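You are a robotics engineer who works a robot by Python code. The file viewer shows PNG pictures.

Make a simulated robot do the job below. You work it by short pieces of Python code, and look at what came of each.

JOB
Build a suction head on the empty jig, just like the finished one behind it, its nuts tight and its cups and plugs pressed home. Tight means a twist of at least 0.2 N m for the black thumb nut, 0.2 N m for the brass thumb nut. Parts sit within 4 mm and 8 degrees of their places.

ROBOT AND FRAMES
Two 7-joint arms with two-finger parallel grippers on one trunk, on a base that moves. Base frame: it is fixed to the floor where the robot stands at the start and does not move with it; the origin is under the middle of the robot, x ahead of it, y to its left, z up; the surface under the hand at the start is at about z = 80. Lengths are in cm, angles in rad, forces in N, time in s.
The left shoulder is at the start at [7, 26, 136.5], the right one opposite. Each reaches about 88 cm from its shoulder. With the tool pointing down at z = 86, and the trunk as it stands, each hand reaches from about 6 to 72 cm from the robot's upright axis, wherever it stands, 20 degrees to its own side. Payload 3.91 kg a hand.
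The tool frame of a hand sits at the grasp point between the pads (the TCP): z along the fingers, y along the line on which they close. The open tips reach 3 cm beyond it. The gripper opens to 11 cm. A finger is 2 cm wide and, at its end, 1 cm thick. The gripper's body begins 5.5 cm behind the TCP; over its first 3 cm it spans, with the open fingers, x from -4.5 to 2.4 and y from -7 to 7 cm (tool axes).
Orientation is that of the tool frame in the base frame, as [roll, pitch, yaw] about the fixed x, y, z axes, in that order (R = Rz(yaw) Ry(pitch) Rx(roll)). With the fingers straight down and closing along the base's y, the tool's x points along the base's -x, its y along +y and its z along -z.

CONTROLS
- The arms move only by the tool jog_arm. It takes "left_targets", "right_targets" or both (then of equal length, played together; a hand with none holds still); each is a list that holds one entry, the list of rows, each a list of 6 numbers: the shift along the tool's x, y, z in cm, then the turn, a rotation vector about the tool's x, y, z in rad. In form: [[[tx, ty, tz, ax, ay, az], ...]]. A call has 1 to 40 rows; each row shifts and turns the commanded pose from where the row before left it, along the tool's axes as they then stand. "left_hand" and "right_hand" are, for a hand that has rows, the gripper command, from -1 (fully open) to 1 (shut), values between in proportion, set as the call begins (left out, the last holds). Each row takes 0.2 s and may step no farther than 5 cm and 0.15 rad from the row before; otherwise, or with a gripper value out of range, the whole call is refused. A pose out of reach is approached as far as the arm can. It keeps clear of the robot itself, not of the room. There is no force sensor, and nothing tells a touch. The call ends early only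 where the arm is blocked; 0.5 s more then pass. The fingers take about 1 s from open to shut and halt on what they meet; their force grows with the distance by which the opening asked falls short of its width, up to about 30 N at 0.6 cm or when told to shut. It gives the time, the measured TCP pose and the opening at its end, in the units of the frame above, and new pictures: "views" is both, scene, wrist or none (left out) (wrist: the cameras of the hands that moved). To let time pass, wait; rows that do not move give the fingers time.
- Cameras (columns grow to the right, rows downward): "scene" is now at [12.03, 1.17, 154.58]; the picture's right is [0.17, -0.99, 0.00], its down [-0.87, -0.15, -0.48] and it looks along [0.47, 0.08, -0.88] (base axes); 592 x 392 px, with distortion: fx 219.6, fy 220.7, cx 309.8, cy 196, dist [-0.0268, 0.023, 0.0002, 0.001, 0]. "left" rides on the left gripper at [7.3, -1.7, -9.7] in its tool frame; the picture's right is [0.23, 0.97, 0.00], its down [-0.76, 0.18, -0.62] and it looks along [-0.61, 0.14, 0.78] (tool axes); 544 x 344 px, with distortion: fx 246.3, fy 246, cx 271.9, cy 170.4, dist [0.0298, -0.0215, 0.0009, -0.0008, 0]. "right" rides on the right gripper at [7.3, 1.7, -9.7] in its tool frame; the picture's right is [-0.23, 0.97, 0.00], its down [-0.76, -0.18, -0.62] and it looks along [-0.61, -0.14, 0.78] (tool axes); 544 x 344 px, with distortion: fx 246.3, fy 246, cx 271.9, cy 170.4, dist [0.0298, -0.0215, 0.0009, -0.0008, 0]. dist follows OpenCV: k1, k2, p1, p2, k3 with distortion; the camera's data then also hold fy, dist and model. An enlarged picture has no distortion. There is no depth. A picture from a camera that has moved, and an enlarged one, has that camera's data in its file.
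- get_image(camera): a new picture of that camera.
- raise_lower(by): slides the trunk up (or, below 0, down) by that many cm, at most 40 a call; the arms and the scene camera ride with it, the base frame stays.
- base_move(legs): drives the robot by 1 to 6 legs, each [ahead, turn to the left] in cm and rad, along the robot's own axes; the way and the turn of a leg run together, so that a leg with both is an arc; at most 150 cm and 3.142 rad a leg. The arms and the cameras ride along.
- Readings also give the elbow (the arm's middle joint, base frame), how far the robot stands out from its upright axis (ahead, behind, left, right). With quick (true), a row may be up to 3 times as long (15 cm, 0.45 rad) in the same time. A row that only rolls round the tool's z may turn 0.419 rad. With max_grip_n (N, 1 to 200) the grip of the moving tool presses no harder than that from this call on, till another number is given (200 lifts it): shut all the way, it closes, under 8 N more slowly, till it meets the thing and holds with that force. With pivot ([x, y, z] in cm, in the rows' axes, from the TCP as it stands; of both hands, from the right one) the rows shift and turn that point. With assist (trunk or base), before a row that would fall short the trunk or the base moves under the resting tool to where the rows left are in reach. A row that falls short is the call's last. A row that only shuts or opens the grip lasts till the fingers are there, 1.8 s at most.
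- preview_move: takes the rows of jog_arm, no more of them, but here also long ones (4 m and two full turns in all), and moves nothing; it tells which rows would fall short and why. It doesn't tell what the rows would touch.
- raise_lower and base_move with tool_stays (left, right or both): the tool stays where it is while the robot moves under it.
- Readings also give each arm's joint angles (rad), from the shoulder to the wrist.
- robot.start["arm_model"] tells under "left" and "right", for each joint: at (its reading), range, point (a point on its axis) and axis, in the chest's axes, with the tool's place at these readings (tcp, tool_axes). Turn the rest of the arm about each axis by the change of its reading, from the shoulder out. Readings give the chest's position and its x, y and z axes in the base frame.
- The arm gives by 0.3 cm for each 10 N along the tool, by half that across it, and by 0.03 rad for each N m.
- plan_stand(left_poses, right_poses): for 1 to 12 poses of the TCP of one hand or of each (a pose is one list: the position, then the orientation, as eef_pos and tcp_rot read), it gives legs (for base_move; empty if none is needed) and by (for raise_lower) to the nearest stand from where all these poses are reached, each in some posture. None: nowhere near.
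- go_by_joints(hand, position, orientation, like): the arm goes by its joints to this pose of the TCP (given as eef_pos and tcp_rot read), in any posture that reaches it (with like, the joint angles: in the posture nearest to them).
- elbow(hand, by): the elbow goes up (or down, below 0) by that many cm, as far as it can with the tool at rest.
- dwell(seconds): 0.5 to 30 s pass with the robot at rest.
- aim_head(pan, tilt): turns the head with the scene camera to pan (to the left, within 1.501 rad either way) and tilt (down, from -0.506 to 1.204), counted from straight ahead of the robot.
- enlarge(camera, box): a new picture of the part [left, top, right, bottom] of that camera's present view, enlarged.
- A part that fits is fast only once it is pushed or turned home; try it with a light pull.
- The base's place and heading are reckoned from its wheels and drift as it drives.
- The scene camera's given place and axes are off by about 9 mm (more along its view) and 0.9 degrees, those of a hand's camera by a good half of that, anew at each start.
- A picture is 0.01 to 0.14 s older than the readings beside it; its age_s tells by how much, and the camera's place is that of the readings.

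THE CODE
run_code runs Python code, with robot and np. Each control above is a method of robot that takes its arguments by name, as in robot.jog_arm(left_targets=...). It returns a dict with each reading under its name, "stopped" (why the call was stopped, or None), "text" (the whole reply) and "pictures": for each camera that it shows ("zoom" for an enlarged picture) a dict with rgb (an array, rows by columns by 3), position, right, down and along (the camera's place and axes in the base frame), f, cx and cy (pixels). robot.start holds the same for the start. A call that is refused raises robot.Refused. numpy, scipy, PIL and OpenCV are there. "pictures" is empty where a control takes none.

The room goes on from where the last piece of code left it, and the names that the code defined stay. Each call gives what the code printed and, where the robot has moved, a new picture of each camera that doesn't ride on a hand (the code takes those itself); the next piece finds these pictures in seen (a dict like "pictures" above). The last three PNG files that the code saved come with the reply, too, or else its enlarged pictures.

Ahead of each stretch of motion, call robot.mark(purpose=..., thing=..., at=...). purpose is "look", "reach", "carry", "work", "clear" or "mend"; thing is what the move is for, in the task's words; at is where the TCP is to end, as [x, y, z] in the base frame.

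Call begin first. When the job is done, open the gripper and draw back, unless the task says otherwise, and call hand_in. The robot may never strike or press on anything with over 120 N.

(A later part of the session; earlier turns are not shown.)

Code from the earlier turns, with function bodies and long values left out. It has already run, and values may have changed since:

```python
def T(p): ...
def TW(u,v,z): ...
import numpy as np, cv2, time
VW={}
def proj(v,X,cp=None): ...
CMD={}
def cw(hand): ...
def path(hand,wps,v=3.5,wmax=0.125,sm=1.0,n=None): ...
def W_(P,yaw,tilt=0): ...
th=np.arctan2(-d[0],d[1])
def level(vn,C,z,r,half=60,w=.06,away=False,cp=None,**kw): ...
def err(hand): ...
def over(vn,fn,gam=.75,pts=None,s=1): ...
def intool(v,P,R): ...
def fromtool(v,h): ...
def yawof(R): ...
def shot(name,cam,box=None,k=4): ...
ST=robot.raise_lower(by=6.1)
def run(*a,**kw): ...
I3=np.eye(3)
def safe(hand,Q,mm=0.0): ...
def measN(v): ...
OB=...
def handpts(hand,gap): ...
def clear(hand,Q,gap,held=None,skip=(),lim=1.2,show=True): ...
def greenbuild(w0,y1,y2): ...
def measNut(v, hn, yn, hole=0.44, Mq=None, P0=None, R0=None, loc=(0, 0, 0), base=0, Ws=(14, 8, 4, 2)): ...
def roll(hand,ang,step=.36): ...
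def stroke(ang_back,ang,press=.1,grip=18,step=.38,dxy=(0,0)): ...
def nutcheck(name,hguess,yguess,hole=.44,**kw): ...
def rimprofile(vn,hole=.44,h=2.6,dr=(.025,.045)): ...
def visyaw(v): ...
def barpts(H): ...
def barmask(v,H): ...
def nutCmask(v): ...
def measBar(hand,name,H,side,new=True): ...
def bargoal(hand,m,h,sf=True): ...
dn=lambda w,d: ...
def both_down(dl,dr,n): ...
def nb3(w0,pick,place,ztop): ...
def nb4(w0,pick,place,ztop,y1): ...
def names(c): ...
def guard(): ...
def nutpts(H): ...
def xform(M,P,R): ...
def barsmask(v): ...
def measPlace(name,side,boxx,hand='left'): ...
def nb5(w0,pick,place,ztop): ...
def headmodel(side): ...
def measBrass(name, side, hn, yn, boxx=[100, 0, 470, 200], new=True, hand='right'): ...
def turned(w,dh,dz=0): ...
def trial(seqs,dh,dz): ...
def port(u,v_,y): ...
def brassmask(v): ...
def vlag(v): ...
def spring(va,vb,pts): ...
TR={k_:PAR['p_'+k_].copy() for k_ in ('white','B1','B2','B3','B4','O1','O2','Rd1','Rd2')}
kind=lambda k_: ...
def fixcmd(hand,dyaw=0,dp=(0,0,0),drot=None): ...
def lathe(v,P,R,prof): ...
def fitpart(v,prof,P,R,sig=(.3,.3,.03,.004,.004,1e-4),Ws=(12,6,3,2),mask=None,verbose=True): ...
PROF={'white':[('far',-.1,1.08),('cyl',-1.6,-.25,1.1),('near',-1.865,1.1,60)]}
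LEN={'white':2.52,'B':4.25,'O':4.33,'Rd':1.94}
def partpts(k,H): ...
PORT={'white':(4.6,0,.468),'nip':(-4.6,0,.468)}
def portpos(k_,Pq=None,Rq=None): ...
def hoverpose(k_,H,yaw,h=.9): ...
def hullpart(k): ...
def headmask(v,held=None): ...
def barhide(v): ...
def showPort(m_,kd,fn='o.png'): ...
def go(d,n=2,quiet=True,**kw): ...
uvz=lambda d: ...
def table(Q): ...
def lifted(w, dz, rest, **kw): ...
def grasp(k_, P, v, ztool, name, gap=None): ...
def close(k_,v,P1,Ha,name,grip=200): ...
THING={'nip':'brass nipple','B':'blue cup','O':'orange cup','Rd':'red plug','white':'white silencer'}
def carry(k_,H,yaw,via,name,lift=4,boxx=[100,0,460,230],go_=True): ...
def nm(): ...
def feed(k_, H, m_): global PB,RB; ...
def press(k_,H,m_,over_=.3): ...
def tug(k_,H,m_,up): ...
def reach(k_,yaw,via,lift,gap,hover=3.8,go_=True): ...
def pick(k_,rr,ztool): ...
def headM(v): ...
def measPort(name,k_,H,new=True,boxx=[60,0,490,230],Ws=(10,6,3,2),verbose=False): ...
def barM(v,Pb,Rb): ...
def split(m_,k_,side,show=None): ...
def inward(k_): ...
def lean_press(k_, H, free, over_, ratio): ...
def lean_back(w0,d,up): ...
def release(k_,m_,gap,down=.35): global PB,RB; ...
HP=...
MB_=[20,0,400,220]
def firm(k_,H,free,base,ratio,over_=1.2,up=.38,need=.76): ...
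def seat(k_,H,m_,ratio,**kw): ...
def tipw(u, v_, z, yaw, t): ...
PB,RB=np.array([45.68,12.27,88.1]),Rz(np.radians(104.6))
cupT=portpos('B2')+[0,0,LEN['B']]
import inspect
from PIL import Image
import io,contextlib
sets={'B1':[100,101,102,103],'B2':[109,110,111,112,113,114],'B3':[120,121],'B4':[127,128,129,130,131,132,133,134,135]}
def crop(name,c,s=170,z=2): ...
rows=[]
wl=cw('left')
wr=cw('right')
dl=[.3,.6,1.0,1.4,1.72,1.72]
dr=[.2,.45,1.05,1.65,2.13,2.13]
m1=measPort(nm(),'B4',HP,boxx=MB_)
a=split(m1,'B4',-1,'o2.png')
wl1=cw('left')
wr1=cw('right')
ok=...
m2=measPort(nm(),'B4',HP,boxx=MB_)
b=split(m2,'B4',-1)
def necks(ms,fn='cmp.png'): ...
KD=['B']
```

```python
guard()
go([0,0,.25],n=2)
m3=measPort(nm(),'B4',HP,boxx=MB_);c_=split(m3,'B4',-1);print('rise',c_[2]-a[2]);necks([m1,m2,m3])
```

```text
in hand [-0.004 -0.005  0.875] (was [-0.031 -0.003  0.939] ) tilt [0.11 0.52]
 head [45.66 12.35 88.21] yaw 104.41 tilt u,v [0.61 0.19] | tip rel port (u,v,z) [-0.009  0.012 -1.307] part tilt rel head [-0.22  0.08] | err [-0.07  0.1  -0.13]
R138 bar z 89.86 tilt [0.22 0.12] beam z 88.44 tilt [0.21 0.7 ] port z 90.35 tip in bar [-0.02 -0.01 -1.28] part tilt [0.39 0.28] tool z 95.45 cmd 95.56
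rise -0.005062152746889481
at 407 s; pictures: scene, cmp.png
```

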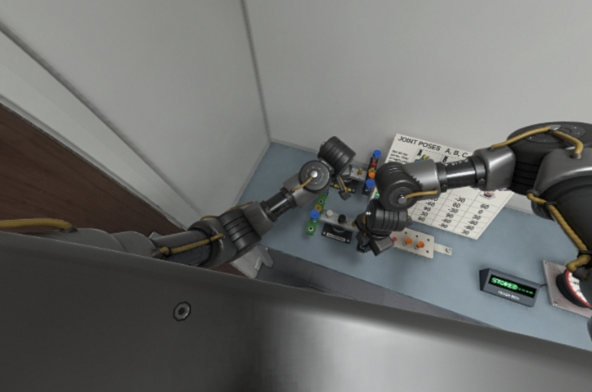

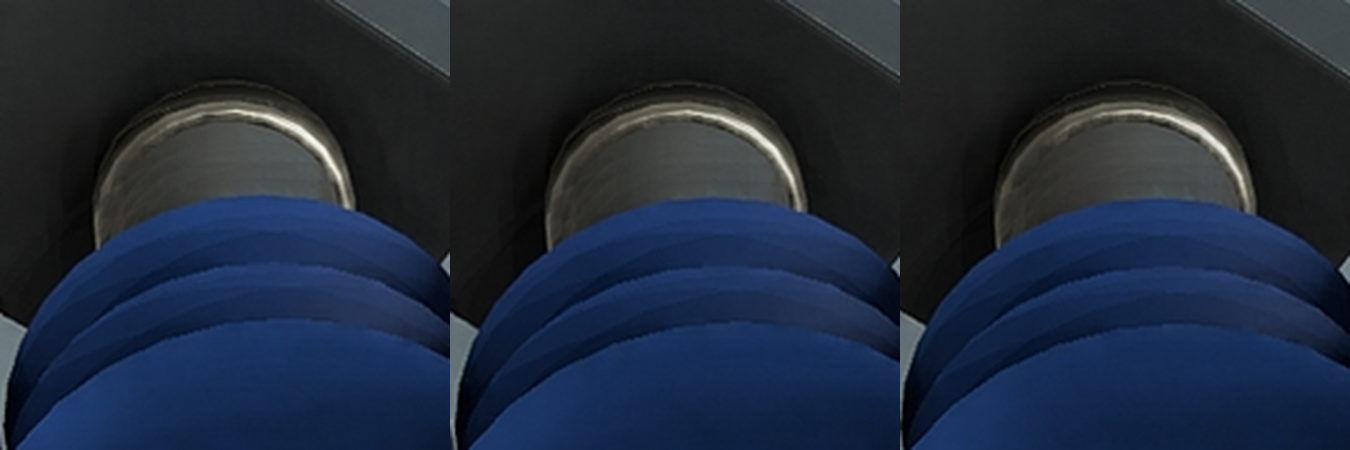

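```python
guard()
release('B4',m2,4.1,down=.35)
print(PB,np.degrees(yawof(RB)),OB['pB4'])
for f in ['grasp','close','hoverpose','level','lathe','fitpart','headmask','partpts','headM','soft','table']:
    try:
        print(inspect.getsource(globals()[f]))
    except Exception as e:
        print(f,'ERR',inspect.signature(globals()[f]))
print(THING)
```

```text
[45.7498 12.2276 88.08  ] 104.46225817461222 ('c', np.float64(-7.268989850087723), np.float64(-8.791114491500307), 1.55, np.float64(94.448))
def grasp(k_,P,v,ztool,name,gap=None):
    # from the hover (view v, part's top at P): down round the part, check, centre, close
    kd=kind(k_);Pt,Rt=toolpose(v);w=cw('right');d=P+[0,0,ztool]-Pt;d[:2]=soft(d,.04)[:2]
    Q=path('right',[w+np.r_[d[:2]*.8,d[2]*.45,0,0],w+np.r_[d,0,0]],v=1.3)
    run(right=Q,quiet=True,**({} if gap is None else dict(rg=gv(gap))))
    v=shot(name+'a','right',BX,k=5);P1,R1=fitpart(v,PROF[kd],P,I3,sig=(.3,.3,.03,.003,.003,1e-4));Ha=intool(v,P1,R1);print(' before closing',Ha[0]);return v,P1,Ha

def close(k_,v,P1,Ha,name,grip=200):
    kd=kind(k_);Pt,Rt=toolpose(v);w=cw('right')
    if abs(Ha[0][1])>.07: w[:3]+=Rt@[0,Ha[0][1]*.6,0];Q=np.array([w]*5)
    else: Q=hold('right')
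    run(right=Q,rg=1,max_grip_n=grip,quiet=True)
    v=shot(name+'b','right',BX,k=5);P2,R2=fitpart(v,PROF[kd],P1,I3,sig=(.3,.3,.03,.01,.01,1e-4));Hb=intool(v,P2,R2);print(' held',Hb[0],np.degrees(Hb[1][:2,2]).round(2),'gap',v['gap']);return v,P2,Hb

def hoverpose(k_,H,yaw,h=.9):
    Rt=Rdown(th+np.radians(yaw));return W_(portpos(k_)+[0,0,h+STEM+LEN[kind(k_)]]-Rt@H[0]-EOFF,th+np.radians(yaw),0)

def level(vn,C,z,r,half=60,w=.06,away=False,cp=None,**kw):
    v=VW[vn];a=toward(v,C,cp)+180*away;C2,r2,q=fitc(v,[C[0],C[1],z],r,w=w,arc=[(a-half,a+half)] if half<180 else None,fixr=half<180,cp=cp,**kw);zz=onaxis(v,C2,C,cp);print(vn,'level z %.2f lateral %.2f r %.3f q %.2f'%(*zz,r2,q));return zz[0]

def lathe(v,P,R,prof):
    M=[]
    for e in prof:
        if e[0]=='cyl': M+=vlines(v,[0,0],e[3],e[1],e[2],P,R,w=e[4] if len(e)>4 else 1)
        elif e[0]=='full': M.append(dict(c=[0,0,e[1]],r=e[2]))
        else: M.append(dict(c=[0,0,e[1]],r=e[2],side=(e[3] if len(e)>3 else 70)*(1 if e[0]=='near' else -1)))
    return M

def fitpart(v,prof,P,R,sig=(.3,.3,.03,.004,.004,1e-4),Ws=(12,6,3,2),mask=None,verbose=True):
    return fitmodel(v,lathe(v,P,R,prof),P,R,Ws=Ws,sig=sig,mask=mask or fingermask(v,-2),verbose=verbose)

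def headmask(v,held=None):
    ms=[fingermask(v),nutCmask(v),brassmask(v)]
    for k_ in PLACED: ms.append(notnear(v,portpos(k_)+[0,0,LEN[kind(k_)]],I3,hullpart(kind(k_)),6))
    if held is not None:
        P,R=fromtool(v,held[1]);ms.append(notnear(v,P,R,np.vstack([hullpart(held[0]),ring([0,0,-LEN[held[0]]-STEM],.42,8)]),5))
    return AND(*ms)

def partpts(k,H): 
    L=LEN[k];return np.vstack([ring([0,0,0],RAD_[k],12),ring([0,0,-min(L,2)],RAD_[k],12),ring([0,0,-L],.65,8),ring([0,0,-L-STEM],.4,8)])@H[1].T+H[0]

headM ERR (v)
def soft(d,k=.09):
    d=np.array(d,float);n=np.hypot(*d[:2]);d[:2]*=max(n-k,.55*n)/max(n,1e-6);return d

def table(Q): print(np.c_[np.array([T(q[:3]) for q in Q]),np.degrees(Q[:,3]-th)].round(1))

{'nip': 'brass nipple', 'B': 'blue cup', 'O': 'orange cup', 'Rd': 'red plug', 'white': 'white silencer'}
at 408 s; pictures: scene
```

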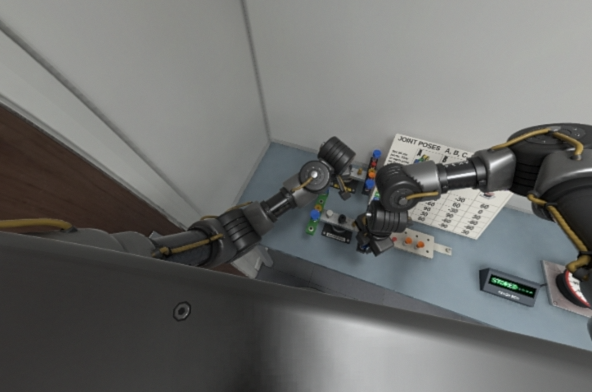

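```python
guard()
PROF['O']=[('full',0,1.14)];PROF['Rd']=[('full',0,.78)]
via=[W_(TW(-4.5,-17,97.5),th+np.radians(133),0)]
rr=reach('O2',130,via,3.6,3.5,go_=False)
Image.fromarray(VW['R122']['rgb']).save('o.png')
# hand clearance at the grasp and at the port
for yw in (125,130,135,140,145):
    keep=CMD['right'];w=W_(TR['O2']+[0,0,1.0],th+np.radians(yw),0);CMD['right']=dict(w=w);print(yw,end=' ');clear('right',np.array([w]),3.5,lim=1.5);CMD['right']=keep
for yw in (150,155,160,165,170,180):
    keep=CMD['right'];w=W_(portpos('O2')+[0,0,4.33+1.0],th+np.radians(yw),0);CMD['right']=dict(w=w);print(yw,end=' ');clear('right',np.array([w]),3.3,lim=1.5);CMD['right']=keep
```

```text
restored f
  near: [('tO2', 0.98, 'row 10', 'hand'), ('pB4', 0.12, 'row 0', 'hand')]
  model: wall,body,j6,j5,j4,j7 [1.   0.67 1.49 0.18 0.28 1.84] end q [ 1.22  0.78 -2.09  1.69 -0.83 -0.33  0.3 ] elbow [ -4. -46. 132.]
preview {'right': 13} every row is in reach
[[ -7.2  -8.6  95.8 135. ]
 [ -7.2  -8.6  97.2 135. ]
 [ -7.1  -9.   98.1 134.9]
 [ -6.2 -11.6  98.3 134.3]
 [ -5.2 -14.9  97.8 133.5]
 [ -4.  -17.9  96.9 132.8]
 [ -2.6 -20.6  95.4 132.1]
 [ -1.1 -23.3  93.9 131.4]
 [  0.3 -26.   92.3 130.7]
 [  1.6 -28.3  91.  130.1]
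 [  1.8 -28.6  90.3 130. ]
 [  1.8 -28.6  89.6 130. ]
 [  1.8 -28.6  89.4 130. ]]
125   near: [('tO1', 1.3, 'row 0', 'hand'), ('tO2', 0.57, 'row 0', 'hand')]
130   near: [('tO1', 1.07, 'row 0', 'hand'), ('tO2', 0.57, 'row 0', 'hand')]
135   near: [('tO1', 0.83, 'row 0', 'hand'), ('tO2', 0.57, 'row 0', 'hand')]
140   near: [('tO1', 0.59, 'row 0', 'hand'), ('tO2', 0.57, 'row 0', 'hand')]
145   near: [('tO1', 0.38, 'row 0', 'hand'), ('tO2', 0.57, 'row 0', 'hand')]
150   near: [('nutR', 1.09, 'row 0', 'hand'), ('pB4', 0.59, 'row 0', 'hand')]
155   near: [('nutR', 1.21, 'row 0', 'hand'), ('pB4', 0.73, 'row 0', 'hand')]
160   near: [('nutR', 1.33, 'row 0', 'hand'), ('pB4', 0.89, 'row 0', 'hand')]
165   near: [('nutR', 1.47, 'row 0', 'hand'), ('pB4', 1.05, 'row 0', 'hand')]
170   near: [('pB4', 1.21, 'row 0', 'hand')]
180   near: []
at 408 s; pictures: scene, o.png
```

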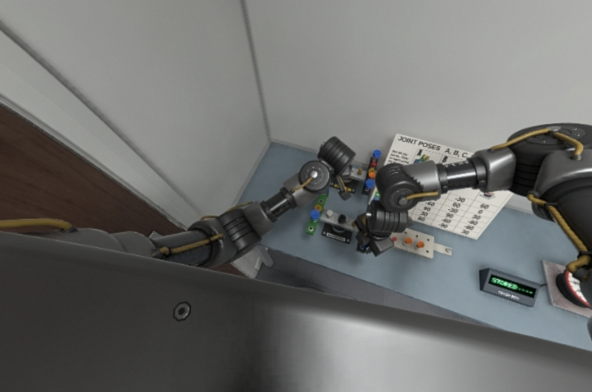

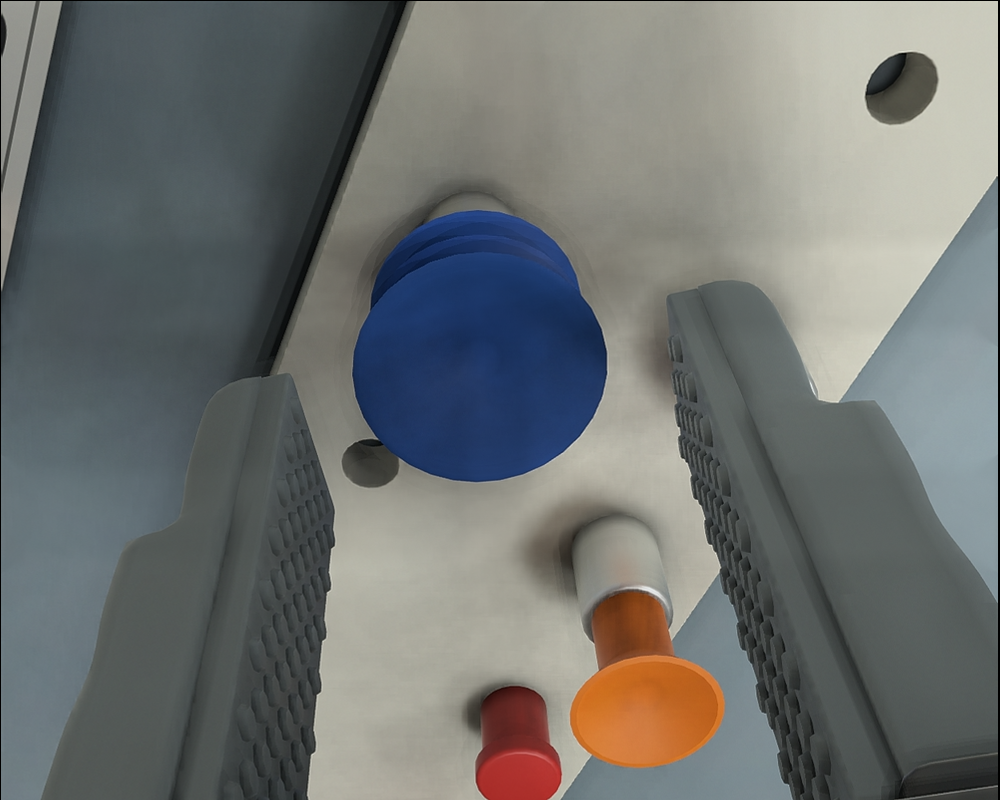

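```python
guard()
rr=reach('O2',130,via,3.8,4.1)
```

```text
near: [('tO2', 1.18, 'row 10', 'hand'), ('pB4', 0.41, 'row 0', 'hand')]
  model: wall,body,j6,j5,j4,j7 [1.   0.67 1.49 0.18 0.27 1.84] end q [ 1.22  0.78 -2.09  1.69 -0.83 -0.33  0.3 ] elbow [ -4. -46. 132.]
preview {'right': 13} every row is in reach
fit R139 P [ 54.952 -14.953  85.613] rpy [-0.01 -0.01  0.  ] sd [0.012 0.011 0.026 0.002 0.002 0.   ] 43:0.3/0.3
 moved [-0.01 -0.08 -0.01] in tool [-0.01 -0.01  3.82]
at 411 s; pictures: scene, o.png
```

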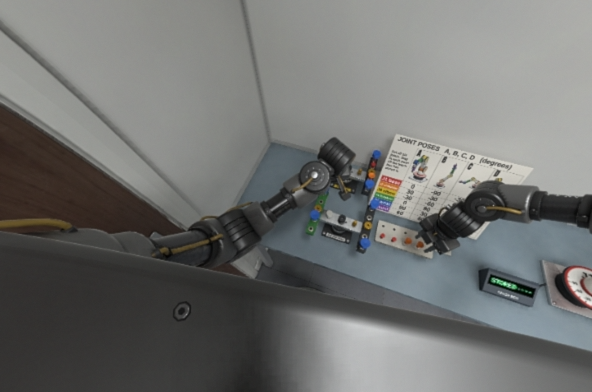

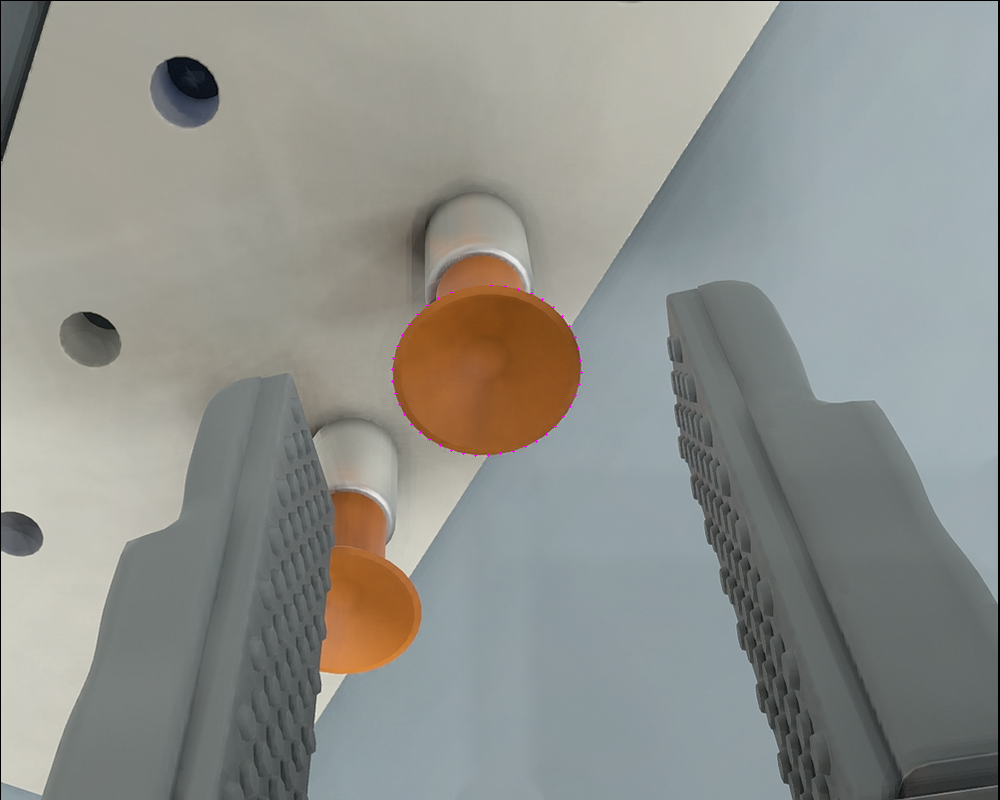

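```python
guard()
v,P=rr
z1=level(v['name'],P,P[2]-4.3,.7,half=55,w=.08)
z2=level(v['name'],P,P[2]-2.3,.56,half=55,w=.06)
print(z1-P[2],z2-P[2])
for prof in ([('full',0,1.14),('near',z1-P[2],.7,60),('near',z2-P[2],.56,55),('cyl',-4.1,-2.6,.7)],):
    Pf,Rf=fitpart(v,prof,P,I3,sig=(.3,.3,.03,.002,.002,1e-4));over(v['name'],'o.png')
```

```text
R139 level z 81.43 lateral 0.00 r 0.700 q 0.60
R139 level z 83.22 lateral 0.02 r 0.560 q 0.54
-4.1809986323793 -2.3910085283912963
fit R139 P [ 54.947 -14.949  85.601] rpy [ 0.01 -0.   -0.  ] sd [0.011 0.01  0.025 0.002 0.002 0.   ] 43:0.2/0.2 9:0.4/0.5 7:-0.4/1.0 11:-2.9/2.9 11:-2.9/2.9
at 411 s; pictures: o.png
```

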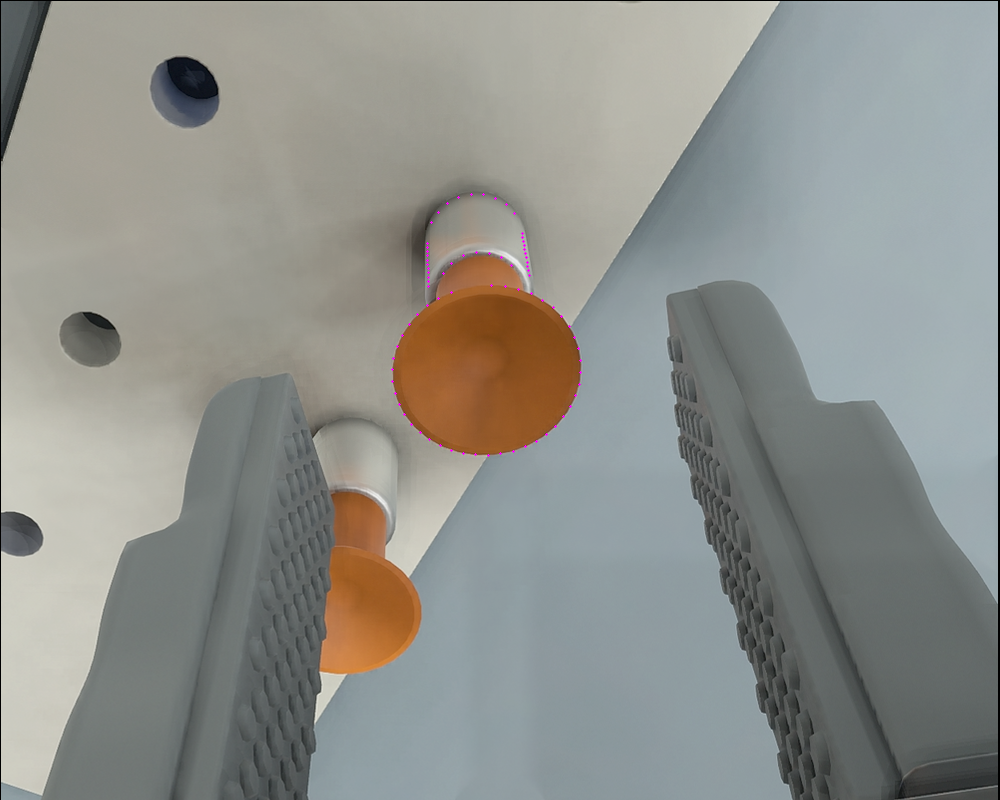

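```python
guard()
z1=level(v['name'],P,P[2]-4.3,.745,half=55,w=.08)
PROF['O']=[('full',0,1.14),('near',z1-P[2],.745,60),('near',z2-P[2],.56,55),('cyl',-4.0,-2.6,.745)]
Pf,Rf=fitpart(v,PROF['O'],P,I3,sig=(.3,.3,.03,.002,.002,1e-4));print(PROF['O'])
HP=pick('O2',(v,Pf),1.0)
```

```text
R139 level z 81.55 lateral 0.01 r 0.745 q 0.59
fit R139 P [ 54.945 -14.947  85.598] rpy [0.01 0.01 0.  ] sd [0.011 0.01  0.025 0.002 0.002 0.   ] 43:0.2/0.2 9:1.2/1.2 7:-0.4/0.9 11:0.2/0.2 11:0.1/0.1
[('full', 0, 1.14), ('near', np.float64(-4.058080166300897), 0.745, 60), ('near', np.float64(-2.3910085283912963), 0.56, 55), ('cyl', -4.0, -2.6, 0.745)]
fit R140a P [ 54.966 -14.965  85.616] rpy [ 0.05 -0.03 -0.  ] sd [0.011 0.01  0.021 0.002 0.002 0.   ] 42:-0.2/0.2 9:0.1/0.5 7:-0.9/1.5 11:-0.2/0.2 11:-0.1/0.1
 before closing [0.0559 0.0785 1.1249]
fit R140b P [ 54.991 -14.93   85.619] rpy [ 0.03 -0.09 -0.  ] sd [0.013 0.011 0.023 0.003 0.003 0.   ] 29:-0.0/0.1 9:0.1/0.6 7:-0.4/1.3 11:-0.0/0.0 11:-0.0/0.0
 held [ 0.075  -0.0023  1.1044] [0.13 0.02] gap 2.09
at 415 s; pictures: scene, o2.png
```

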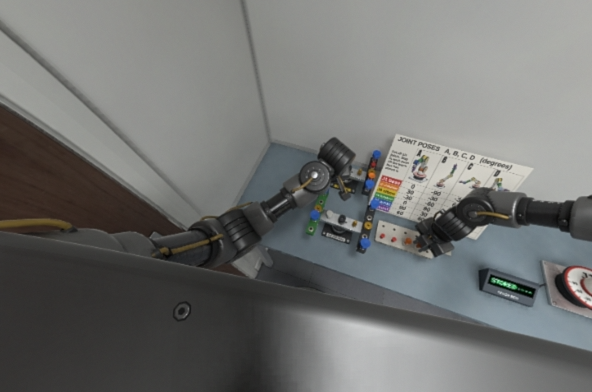

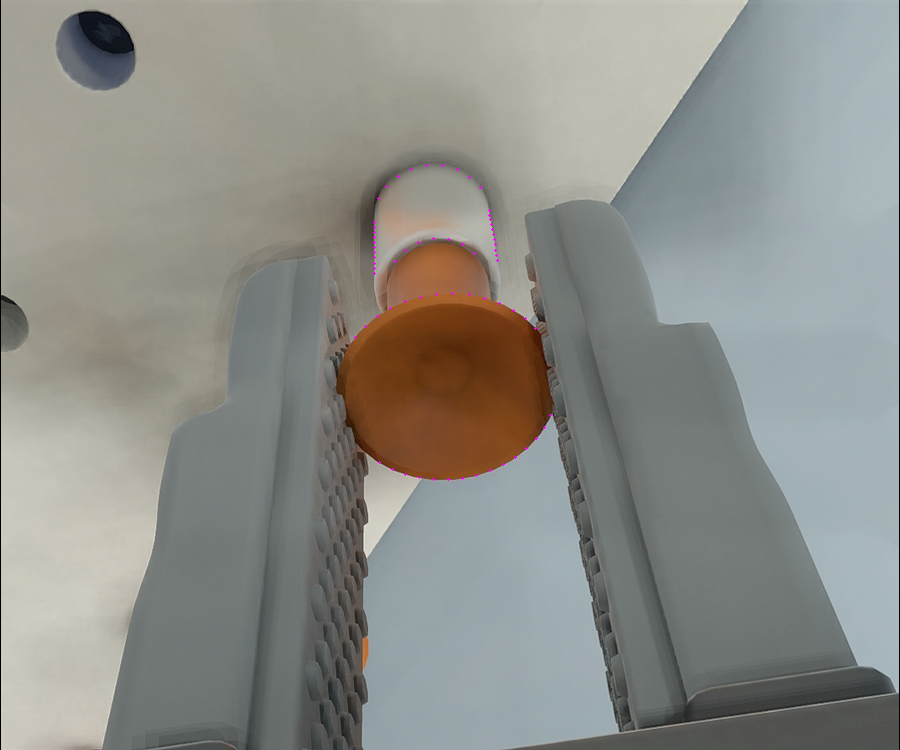

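```python
guard()
via=[W_(TW(-3.0,-16.5,97.5),th+np.radians(153),0)]
mq=carry('O2',HP,160,via,nm(),lift=5.5,boxx=[60,0,460,230])
```

```text
near: [('blackbar', 0.95, 'row 12', 'held'), ('tO1', 1.0, 'row 4', 'held'), ('pB4', 0.81, 'row 12', 'hand')]
  model: wall,body,j6,j5,j4,j7 [1.   0.69 1.55 0.23 0.34 2.37] end q [ 1.37  0.32 -2.04  1.96 -1.14 -0.37  0.52] elbow [  3. -29. 134.]
preview {'right': 13} every row is in reach
 in hand [0.093 0.    1.076] (was [ 0.075 -0.002  1.104] ) tilt [-0.42 -0.06]
 head [45.77 12.26 88.12] yaw 104.30 tilt u,v [0.   0.14] | tip rel port (u,v,z) [-0.169 -0.059  0.696] part tilt rel head [-0.68  0.08] | err [-0.26 -0.1  -0.24]
at 418 s; pictures: scene, o.png
```

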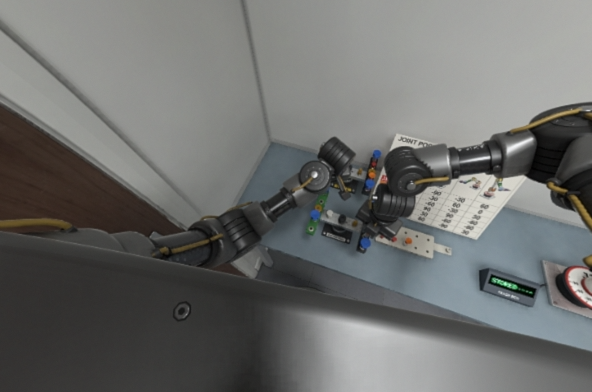

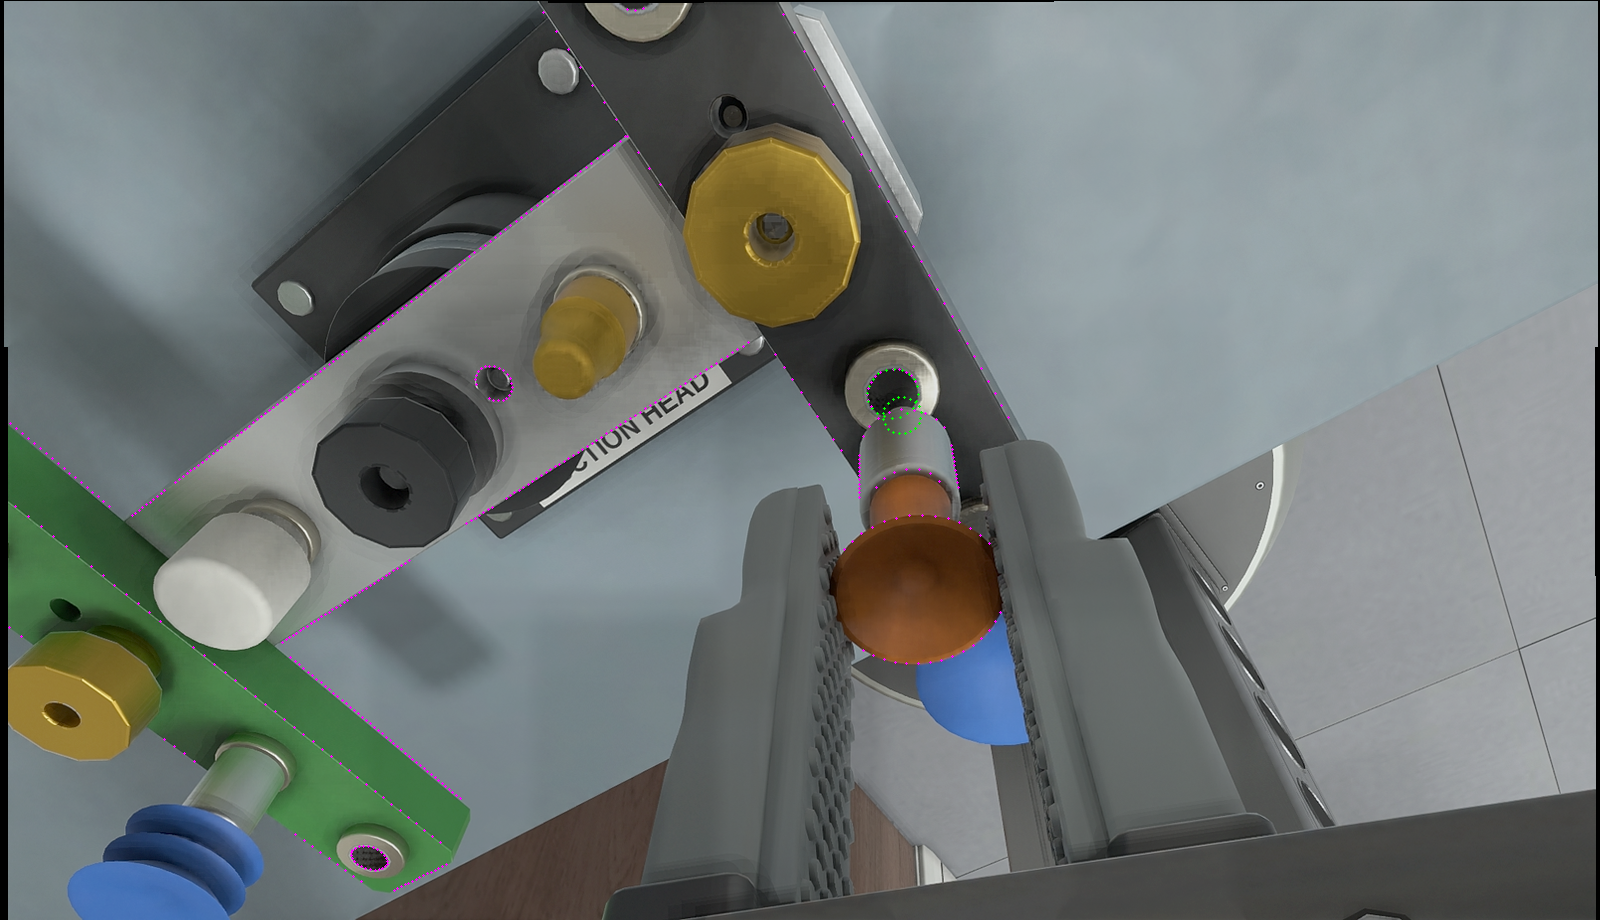

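```python
guard()
MB_=[60,0,460,230];KD[0]='O'
mq=feed('O2',HP,mq);a=split(mq,'O2',-1);showPort(mq,'O')
vL=shot('L3','left',[170,50,390,230],k=5)
P,R=fitpart(vL,PROF['B'],cupT,I3,sig=(.3,.3,.2,.01,.01,1e-4));print(P,cupT,intool(vL,P,R)[0],err('left'))
```

```text
in hand [0.095 0.003 1.072] (was [ 0.075 -0.002  1.104] ) tilt [-0.41 -0.01]
 head [45.69 12.27 88.11] yaw 104.10 tilt u,v [-0.08  0.17] | tip rel port (u,v,z) [ 0.178 -0.074  0.431] part tilt rel head [-0.53 -0.01] | err [-0.14  0.01  0.02]
 in hand [0.099 0.005 1.065] (was [ 0.075 -0.002  1.104] ) tilt [-0.4 -0. ]
 head [45.61 12.23 88.16] yaw 104.16 tilt u,v [-0.05  0.13] | tip rel port (u,v,z) [ 0.14  -0.082 -0.323] part tilt rel head [-0.57 -0.01] | err [-0.19 -0.05  0.  ]
R143 bar z 89.75 tilt [-0.16  0.45] beam z 88.27 tilt [-0.27  2.18] port z 90.21 tip in bar [ 0.1  -0.1  -0.29] part tilt [-0.62  0.11] tool z 96.51 cmd 96.46
fit L3 P [50.507 22.622 94.407] rpy [ 0.04 -0.   -0.  ] sd [0.02  0.026 0.049 0.005 0.005 0.   ] 34:-0.2/0.2 12:0.3/0.3 17:0.4/0.5 9:-1.2/1.2
[50.5071 22.6216 94.4068] [50.4293 22.6007 94.468 ] [ 0.581  -0.0045  3.6648] [0.0633 0.0243 0.1584]
at 419 s; pictures: scene, o.png
```

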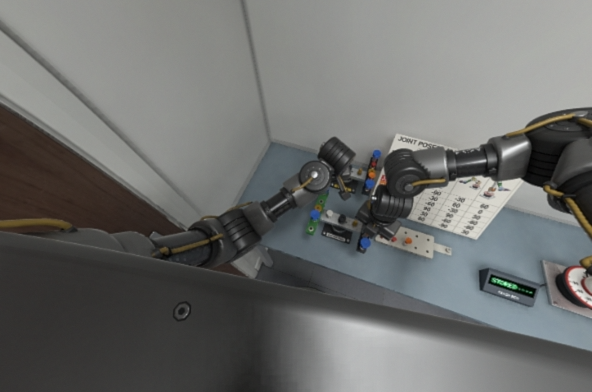

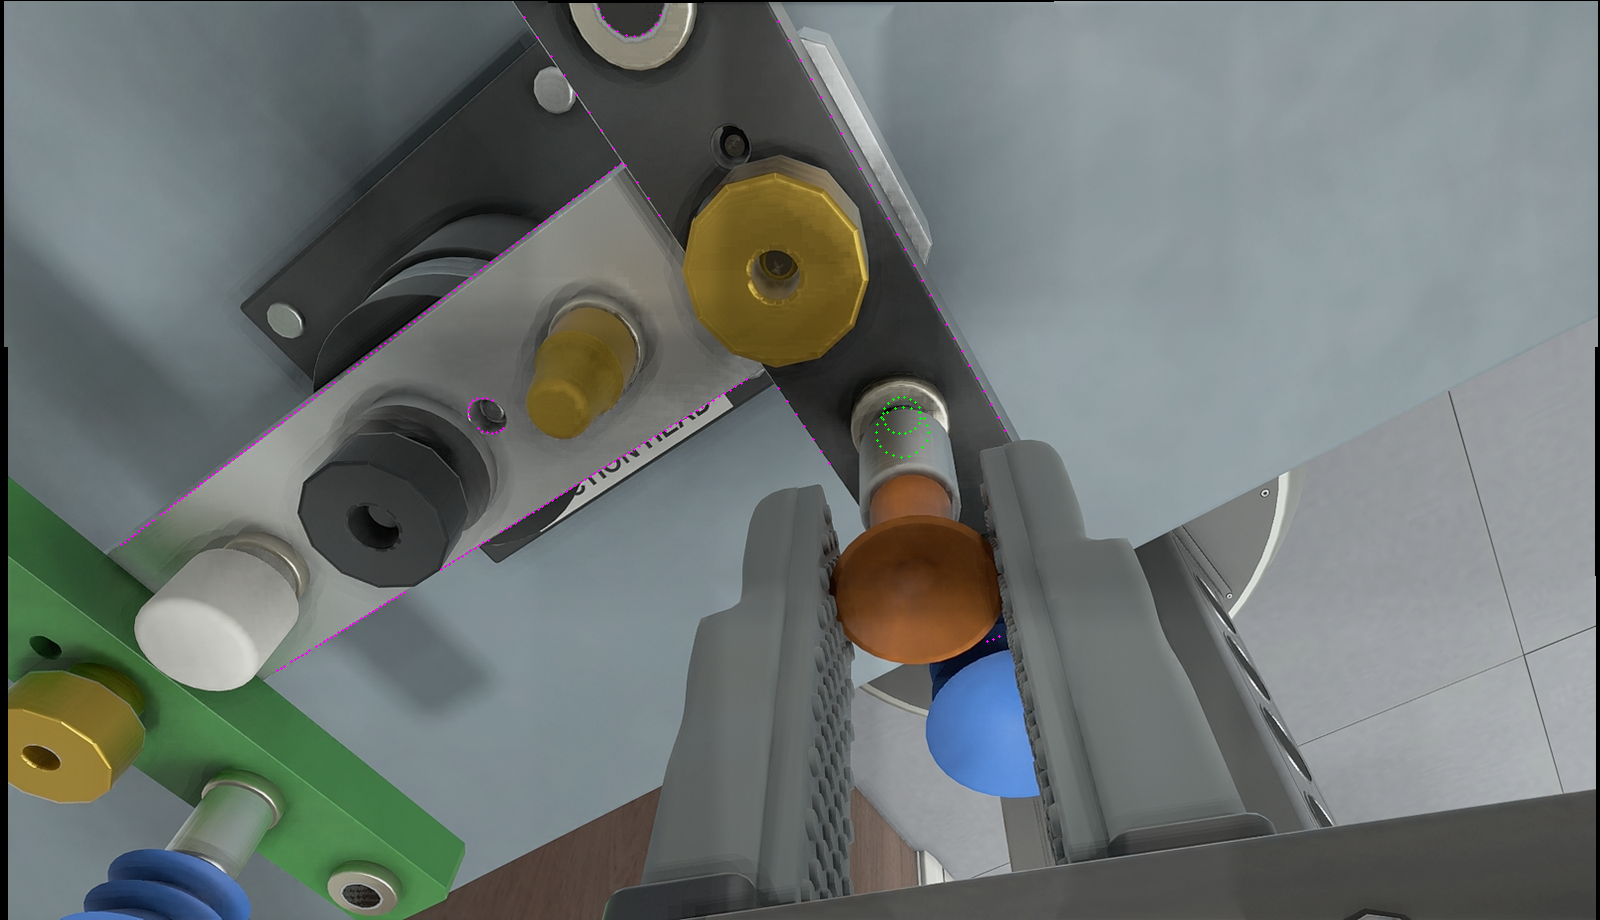

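```python
guard()
wl=cw('left');wr=cw('right')
s=np.r_[uvz([-.08,.06,0]),0,0]
dl=[.25,.5,.75,1.05,1.1];dr=[.5,.97,1.4,1.85,1.9]
ok=run(left=np.array([dn(wl,d) for d in dl]),right=np.array([dn(wr+s,d) for d in dr]),quiet=True)
print(ok,ST['stopped'],'errL',err('left'),'errR',err('right'))
m1=measPort(nm(),'O2',HP,boxx=MB_);a=split(m1,'O2',-1,'o2.png')
```

```text
True None errL [ 0.0833 -0.0757  0.7084] errR [-0.1897 -0.0656  0.9247]
 in hand [0.116 0.007 1.038] (was [ 0.075 -0.002  1.104] ) tilt [-0.83 -0.01]
 head [45.62 12.22 88.2 ] yaw 103.61 tilt u,v [-0.04 -0.16] | tip rel port (u,v,z) [ 0.191 -0.051 -1.257] part tilt rel head [-1.23  0.38] | err [-0.19 -0.07  0.92]
R144 bar z 89.75 tilt [-1.   -0.04] beam z 88.18 tilt [-0.35  0.8 ] port z 90.15 tip in bar [ 0.14 -0.07 -1.17] part tilt [-1.28  0.22] tool z 95.55 cmd 94.56
at 421 s; pictures: scene, o2.png
```

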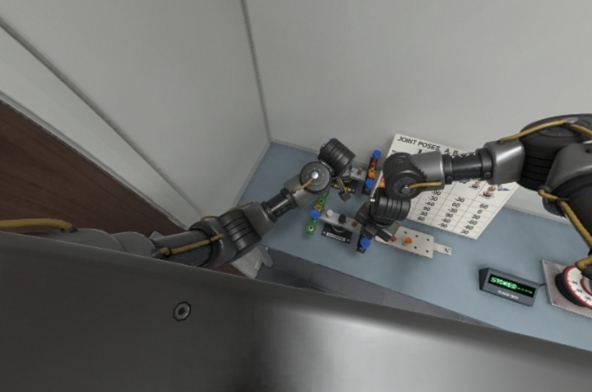

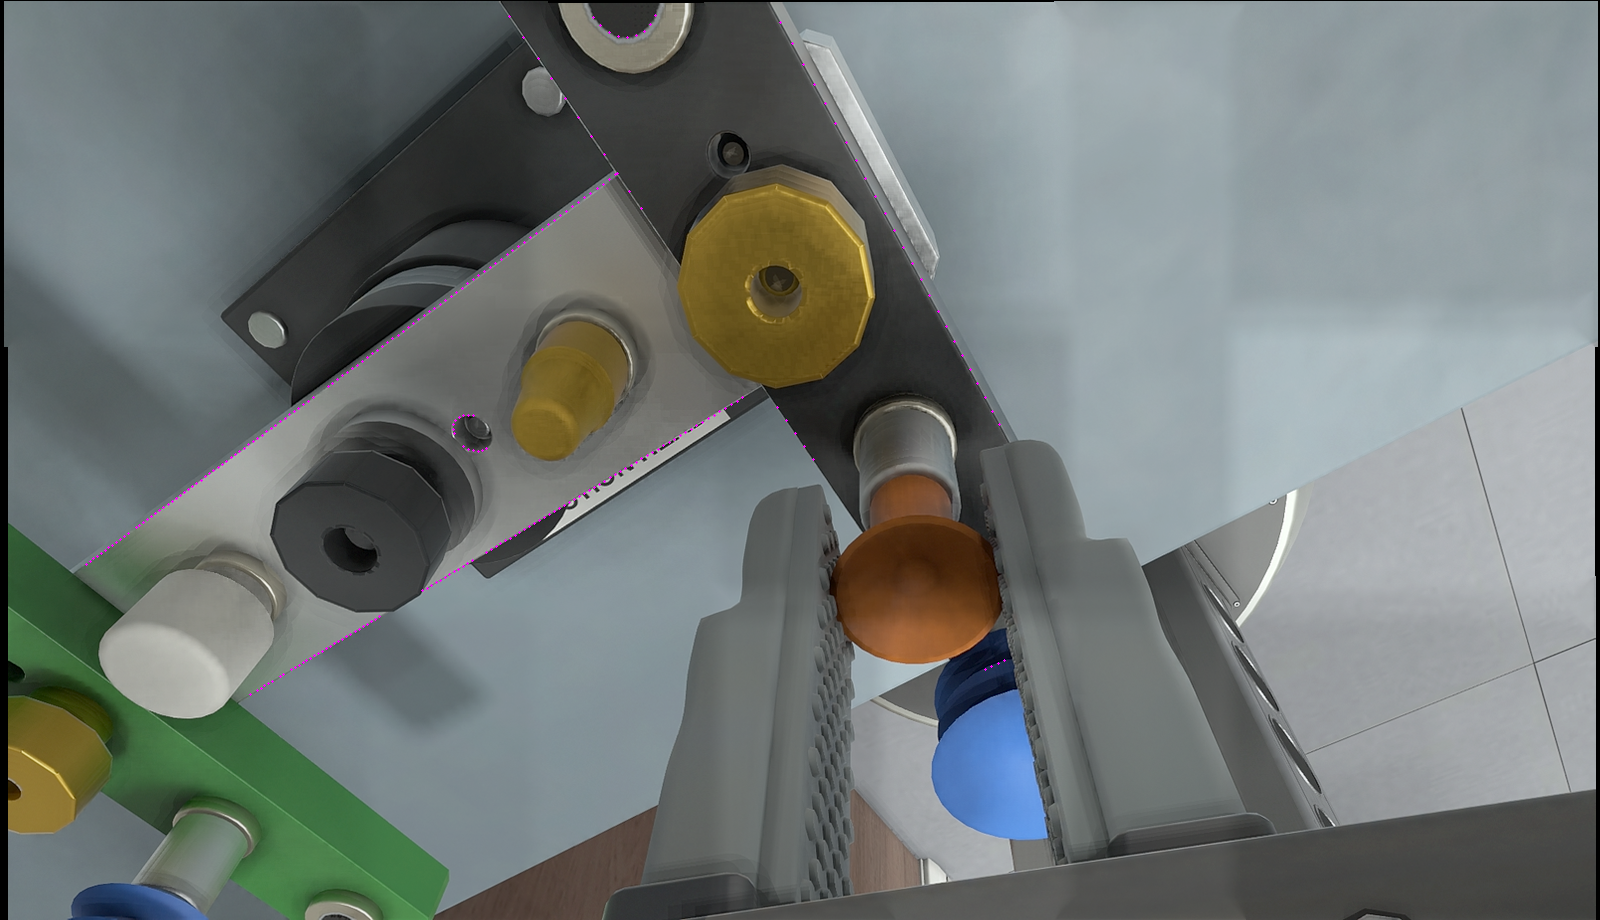

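```python
guard()
wl1=cw('left');wr1=cw('right');s=np.r_[uvz([.3,0,0]),0,0]
ok=run(left=np.array([dn(wl1,d) for d in (.2,.38,.38)]),right=np.array([dn(wr1+s*f_,d) for f_,d in ((.6,.28),(1,.5),(1,.5))]),quiet=True)
print(ok,ST['stopped'],'errL',err('left'),'errR',err('right'))
m1=measPort(nm(),'O2',HP,boxx=MB_);a=split(m1,'O2',-1)
wl1=cw('left');wr1=cw('right')
ok=run(left=np.array([dn(wl1,-d) for d in (.5,1.0,1.48)]),right=np.array([dn(wr1,-d) for d in (.65,1.3,1.8)]),quiet=True)
print(ok,'errL',err('left'),'errR',err('right'))
m2=measPort(nm(),'O2',HP,boxx=MB_);b=split(m2,'O2',-1,'o2.png');print('rise',b[2]-a[2]);necks([m1,m2])
```

```text
True None errL [ 0.0833 -0.0057  1.1484] errR [-0.4689 -0.1753  1.3747]
 in hand [0.115 0.01  1.037] (was [ 0.075 -0.002  1.104] ) tilt [-0.73  0.13]
 head [45.63 12.17 88.16] yaw 103.68 tilt u,v [-0.02 -0.38] | tip rel port (u,v,z) [ 0.181 -0.053 -1.278] part tilt rel head [-1.24  0.51] | err [-0.47 -0.18  1.37]
R145 bar z 89.66 tilt [-1.02 -0.23] beam z 88.13 tilt [-0.35  0.61] port z 90.06 tip in bar [ 0.13 -0.07 -1.17] part tilt [-1.26  0.13] tool z 95.46 cmd 94.06
True errL [0.1033 0.0543 0.3284] errR [-0.0489  0.0447 -0.0753]
 in hand [0.117 0.005 1.034] (was [ 0.075 -0.002  1.104] ) tilt [-0.58  0.12]
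 head [45.76 12.35 88.27] yaw 104.23 tilt u,v [0.59 0.59] | tip rel port (u,v,z) [ 0.207 -0.051 -1.22 ] part tilt rel head [-0.81  0.08] | err [-0.05  0.04 -0.08]
R146 bar z 89.92 tilt [-0.02  0.68] beam z 88.41 tilt [0.2  2.32] port z 90.39 tip in bar [ 0.14 -0.07 -1.15] part tilt [-0.22  0.67] tool z 95.81 cmd 95.86
rise 0.02647429849370231
at 423 s; pictures: scene, o2.png, cmp.png
```

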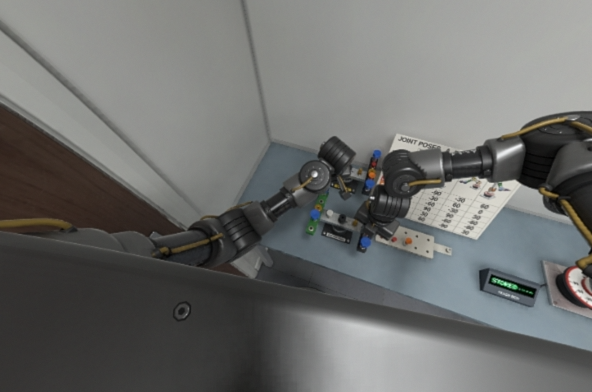

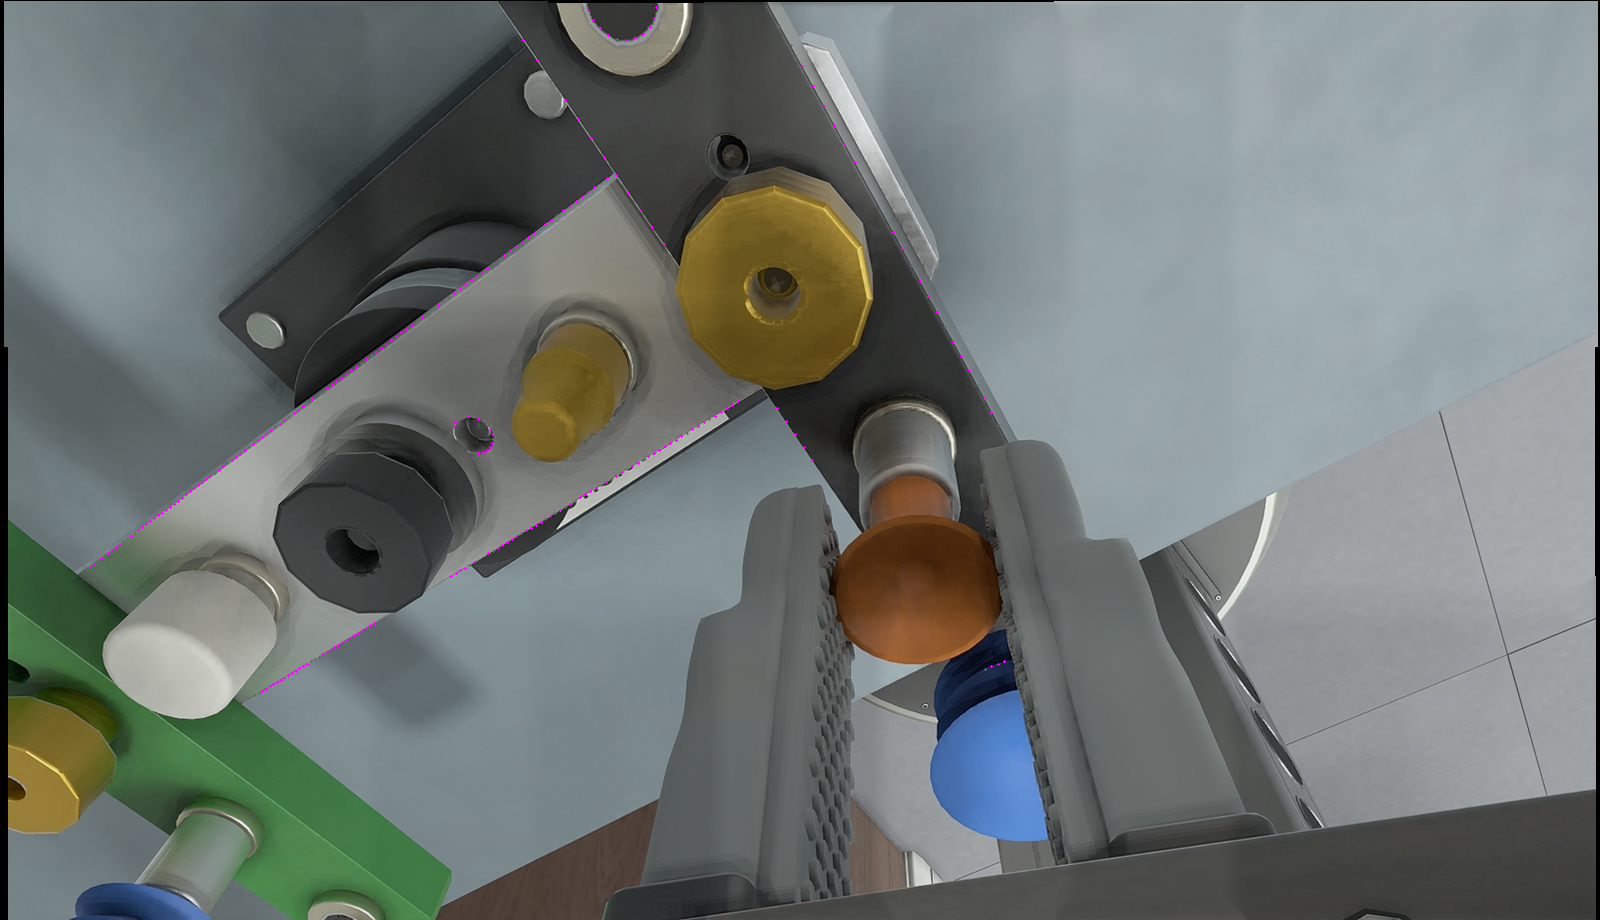

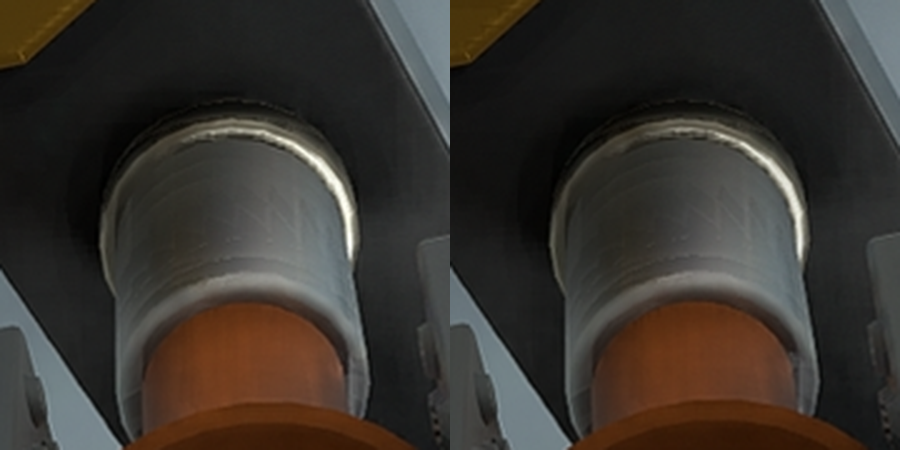

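```python
guard()
robot.mark(purpose='clear',thing='orange cup',at=list(cw('right')[:3]+[0,0,3]))
go(uvz([.17,0,-.28]),n=2)
m3=measPort(nm(),'O2',HP,boxx=MB_)
release('O2',m3,3.3,down=0)
print(T(portpos('B1')),T(portpos('Rd2')),T(portpos('O1')),T(portpos('Rd1')))
wl=cw('left');print(T(wl[:3]),np.degrees(wl[3]-th),wl[4])
for yw,t in ((30,.23),(30,.1),(20,.15),(45,.15),(10,.1),(45,.3),(60,.2)):
    pB=T(portpos('B1'));gl=tipw(pB[0],pB[1],95.3,yw,t)
    Q=path('left',[wl+[0,0,.9,0,0],gl+[0,0,.6,0,0],gl]);Q=np.vstack([Q,dn(gl,2.2)]);print(yw,t,end=' ');safe('left',Q)
```

```text
in hand [0.114 0.006 1.039] (was [ 0.075 -0.002  1.104] ) tilt [-0.36  0.09]
 head [45.69 12.26 88.15] yaw 104.47 tilt u,v [0.73 0.3 ] | tip rel port (u,v,z) [ 0.193 -0.043 -1.235] part tilt rel head [-0.79  0.18] | err [-0.29 -0.09 -0.01]
[-3.4267  8.8444 90.148 ] [ 3.4868 -8.8442 90.148 ] [ 3.7724  8.7274 90.148 ] [-7.0262  8.9029 90.148 ]
[ 7.1274  8.5775 97.9716] 29.999999999999993 0.23
30 0.23   model: wall,body,j6,j5,j4,j7 [0.02 0.09 0.02 1.15 0.52 1.79] end q [ 0.3   0.07 -0.99  1.79  0.23 -1.86  1.13] elbow [-28.  29. 107.]
preview {'left': 7} every row is in reach
30 0.1   model: wall,body,j6,j5,j4,j7 [ 0.1   0.09 -0.02  1.15  0.56  1.96] end q [ 0.25 -0.01 -0.81  1.76  0.24 -1.91  0.96] elbow [-29.  26. 107.]
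preview {'left': 7} every row is in reach
20 0.15   model: wall,body,j6,j5,j4,j7 [0.08 0.09 0.02 1.18 0.52 1.99] end q [ 0.23  0.01 -0.82  1.79  0.17 -1.87  0.86] elbow [-30.  26. 106.]
preview {'left': 7} every row is in reach
45 0.15   model: wall,body,j6,j5,j4,j7 [ 0.06  0.09 -0.04  1.06  0.57  1.66] end q [ 0.31  0.02 -0.94  1.74  0.33 -1.92  1.25] elbow [-28.  27. 107.]
preview {'left': 7} every row is in reach
10 0.1   model: wall,body,j6,j5,j4,j7 [0.12 0.05 0.   1.18 0.54 1.99] end q [ 0.2  -0.04 -0.71  1.78  0.11 -1.88  0.64] elbow [-31.  25. 106.]
preview {'left': 7} every row is in reach
45 0.3   model: wall,body,j6,j5,j4,j7 [ 0.03  0.09 -0.03  1.07  0.56  1.47] end q [ 0.4   0.08 -1.16  1.75  0.31 -1.92  1.45] elbow [-25.  29. 108.]
preview {'left': 7} every row is in reach
60 0.2   model: wall,body,j6,j5,j4,j7 [ 0.07  0.09 -0.08  0.97  0.61  1.39] end q [ 0.38  0.03 -1.05  1.7   0.41 -1.97  1.52] elbow [-25.  27. 108.]
preview {'left': 8} left hand would fall short: row 6 (row 6: joint 6 at its end (1 is at the shoulder); short by 0.8 cm and 0.035 rad; another posture of the arm reaches the last pose; with assist the robot looks for a place from which the rows are in reach)
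at 424 s; pictures: scene, 2323_zoom.png, 2324_zoom.png, 2325_zoom.png
```

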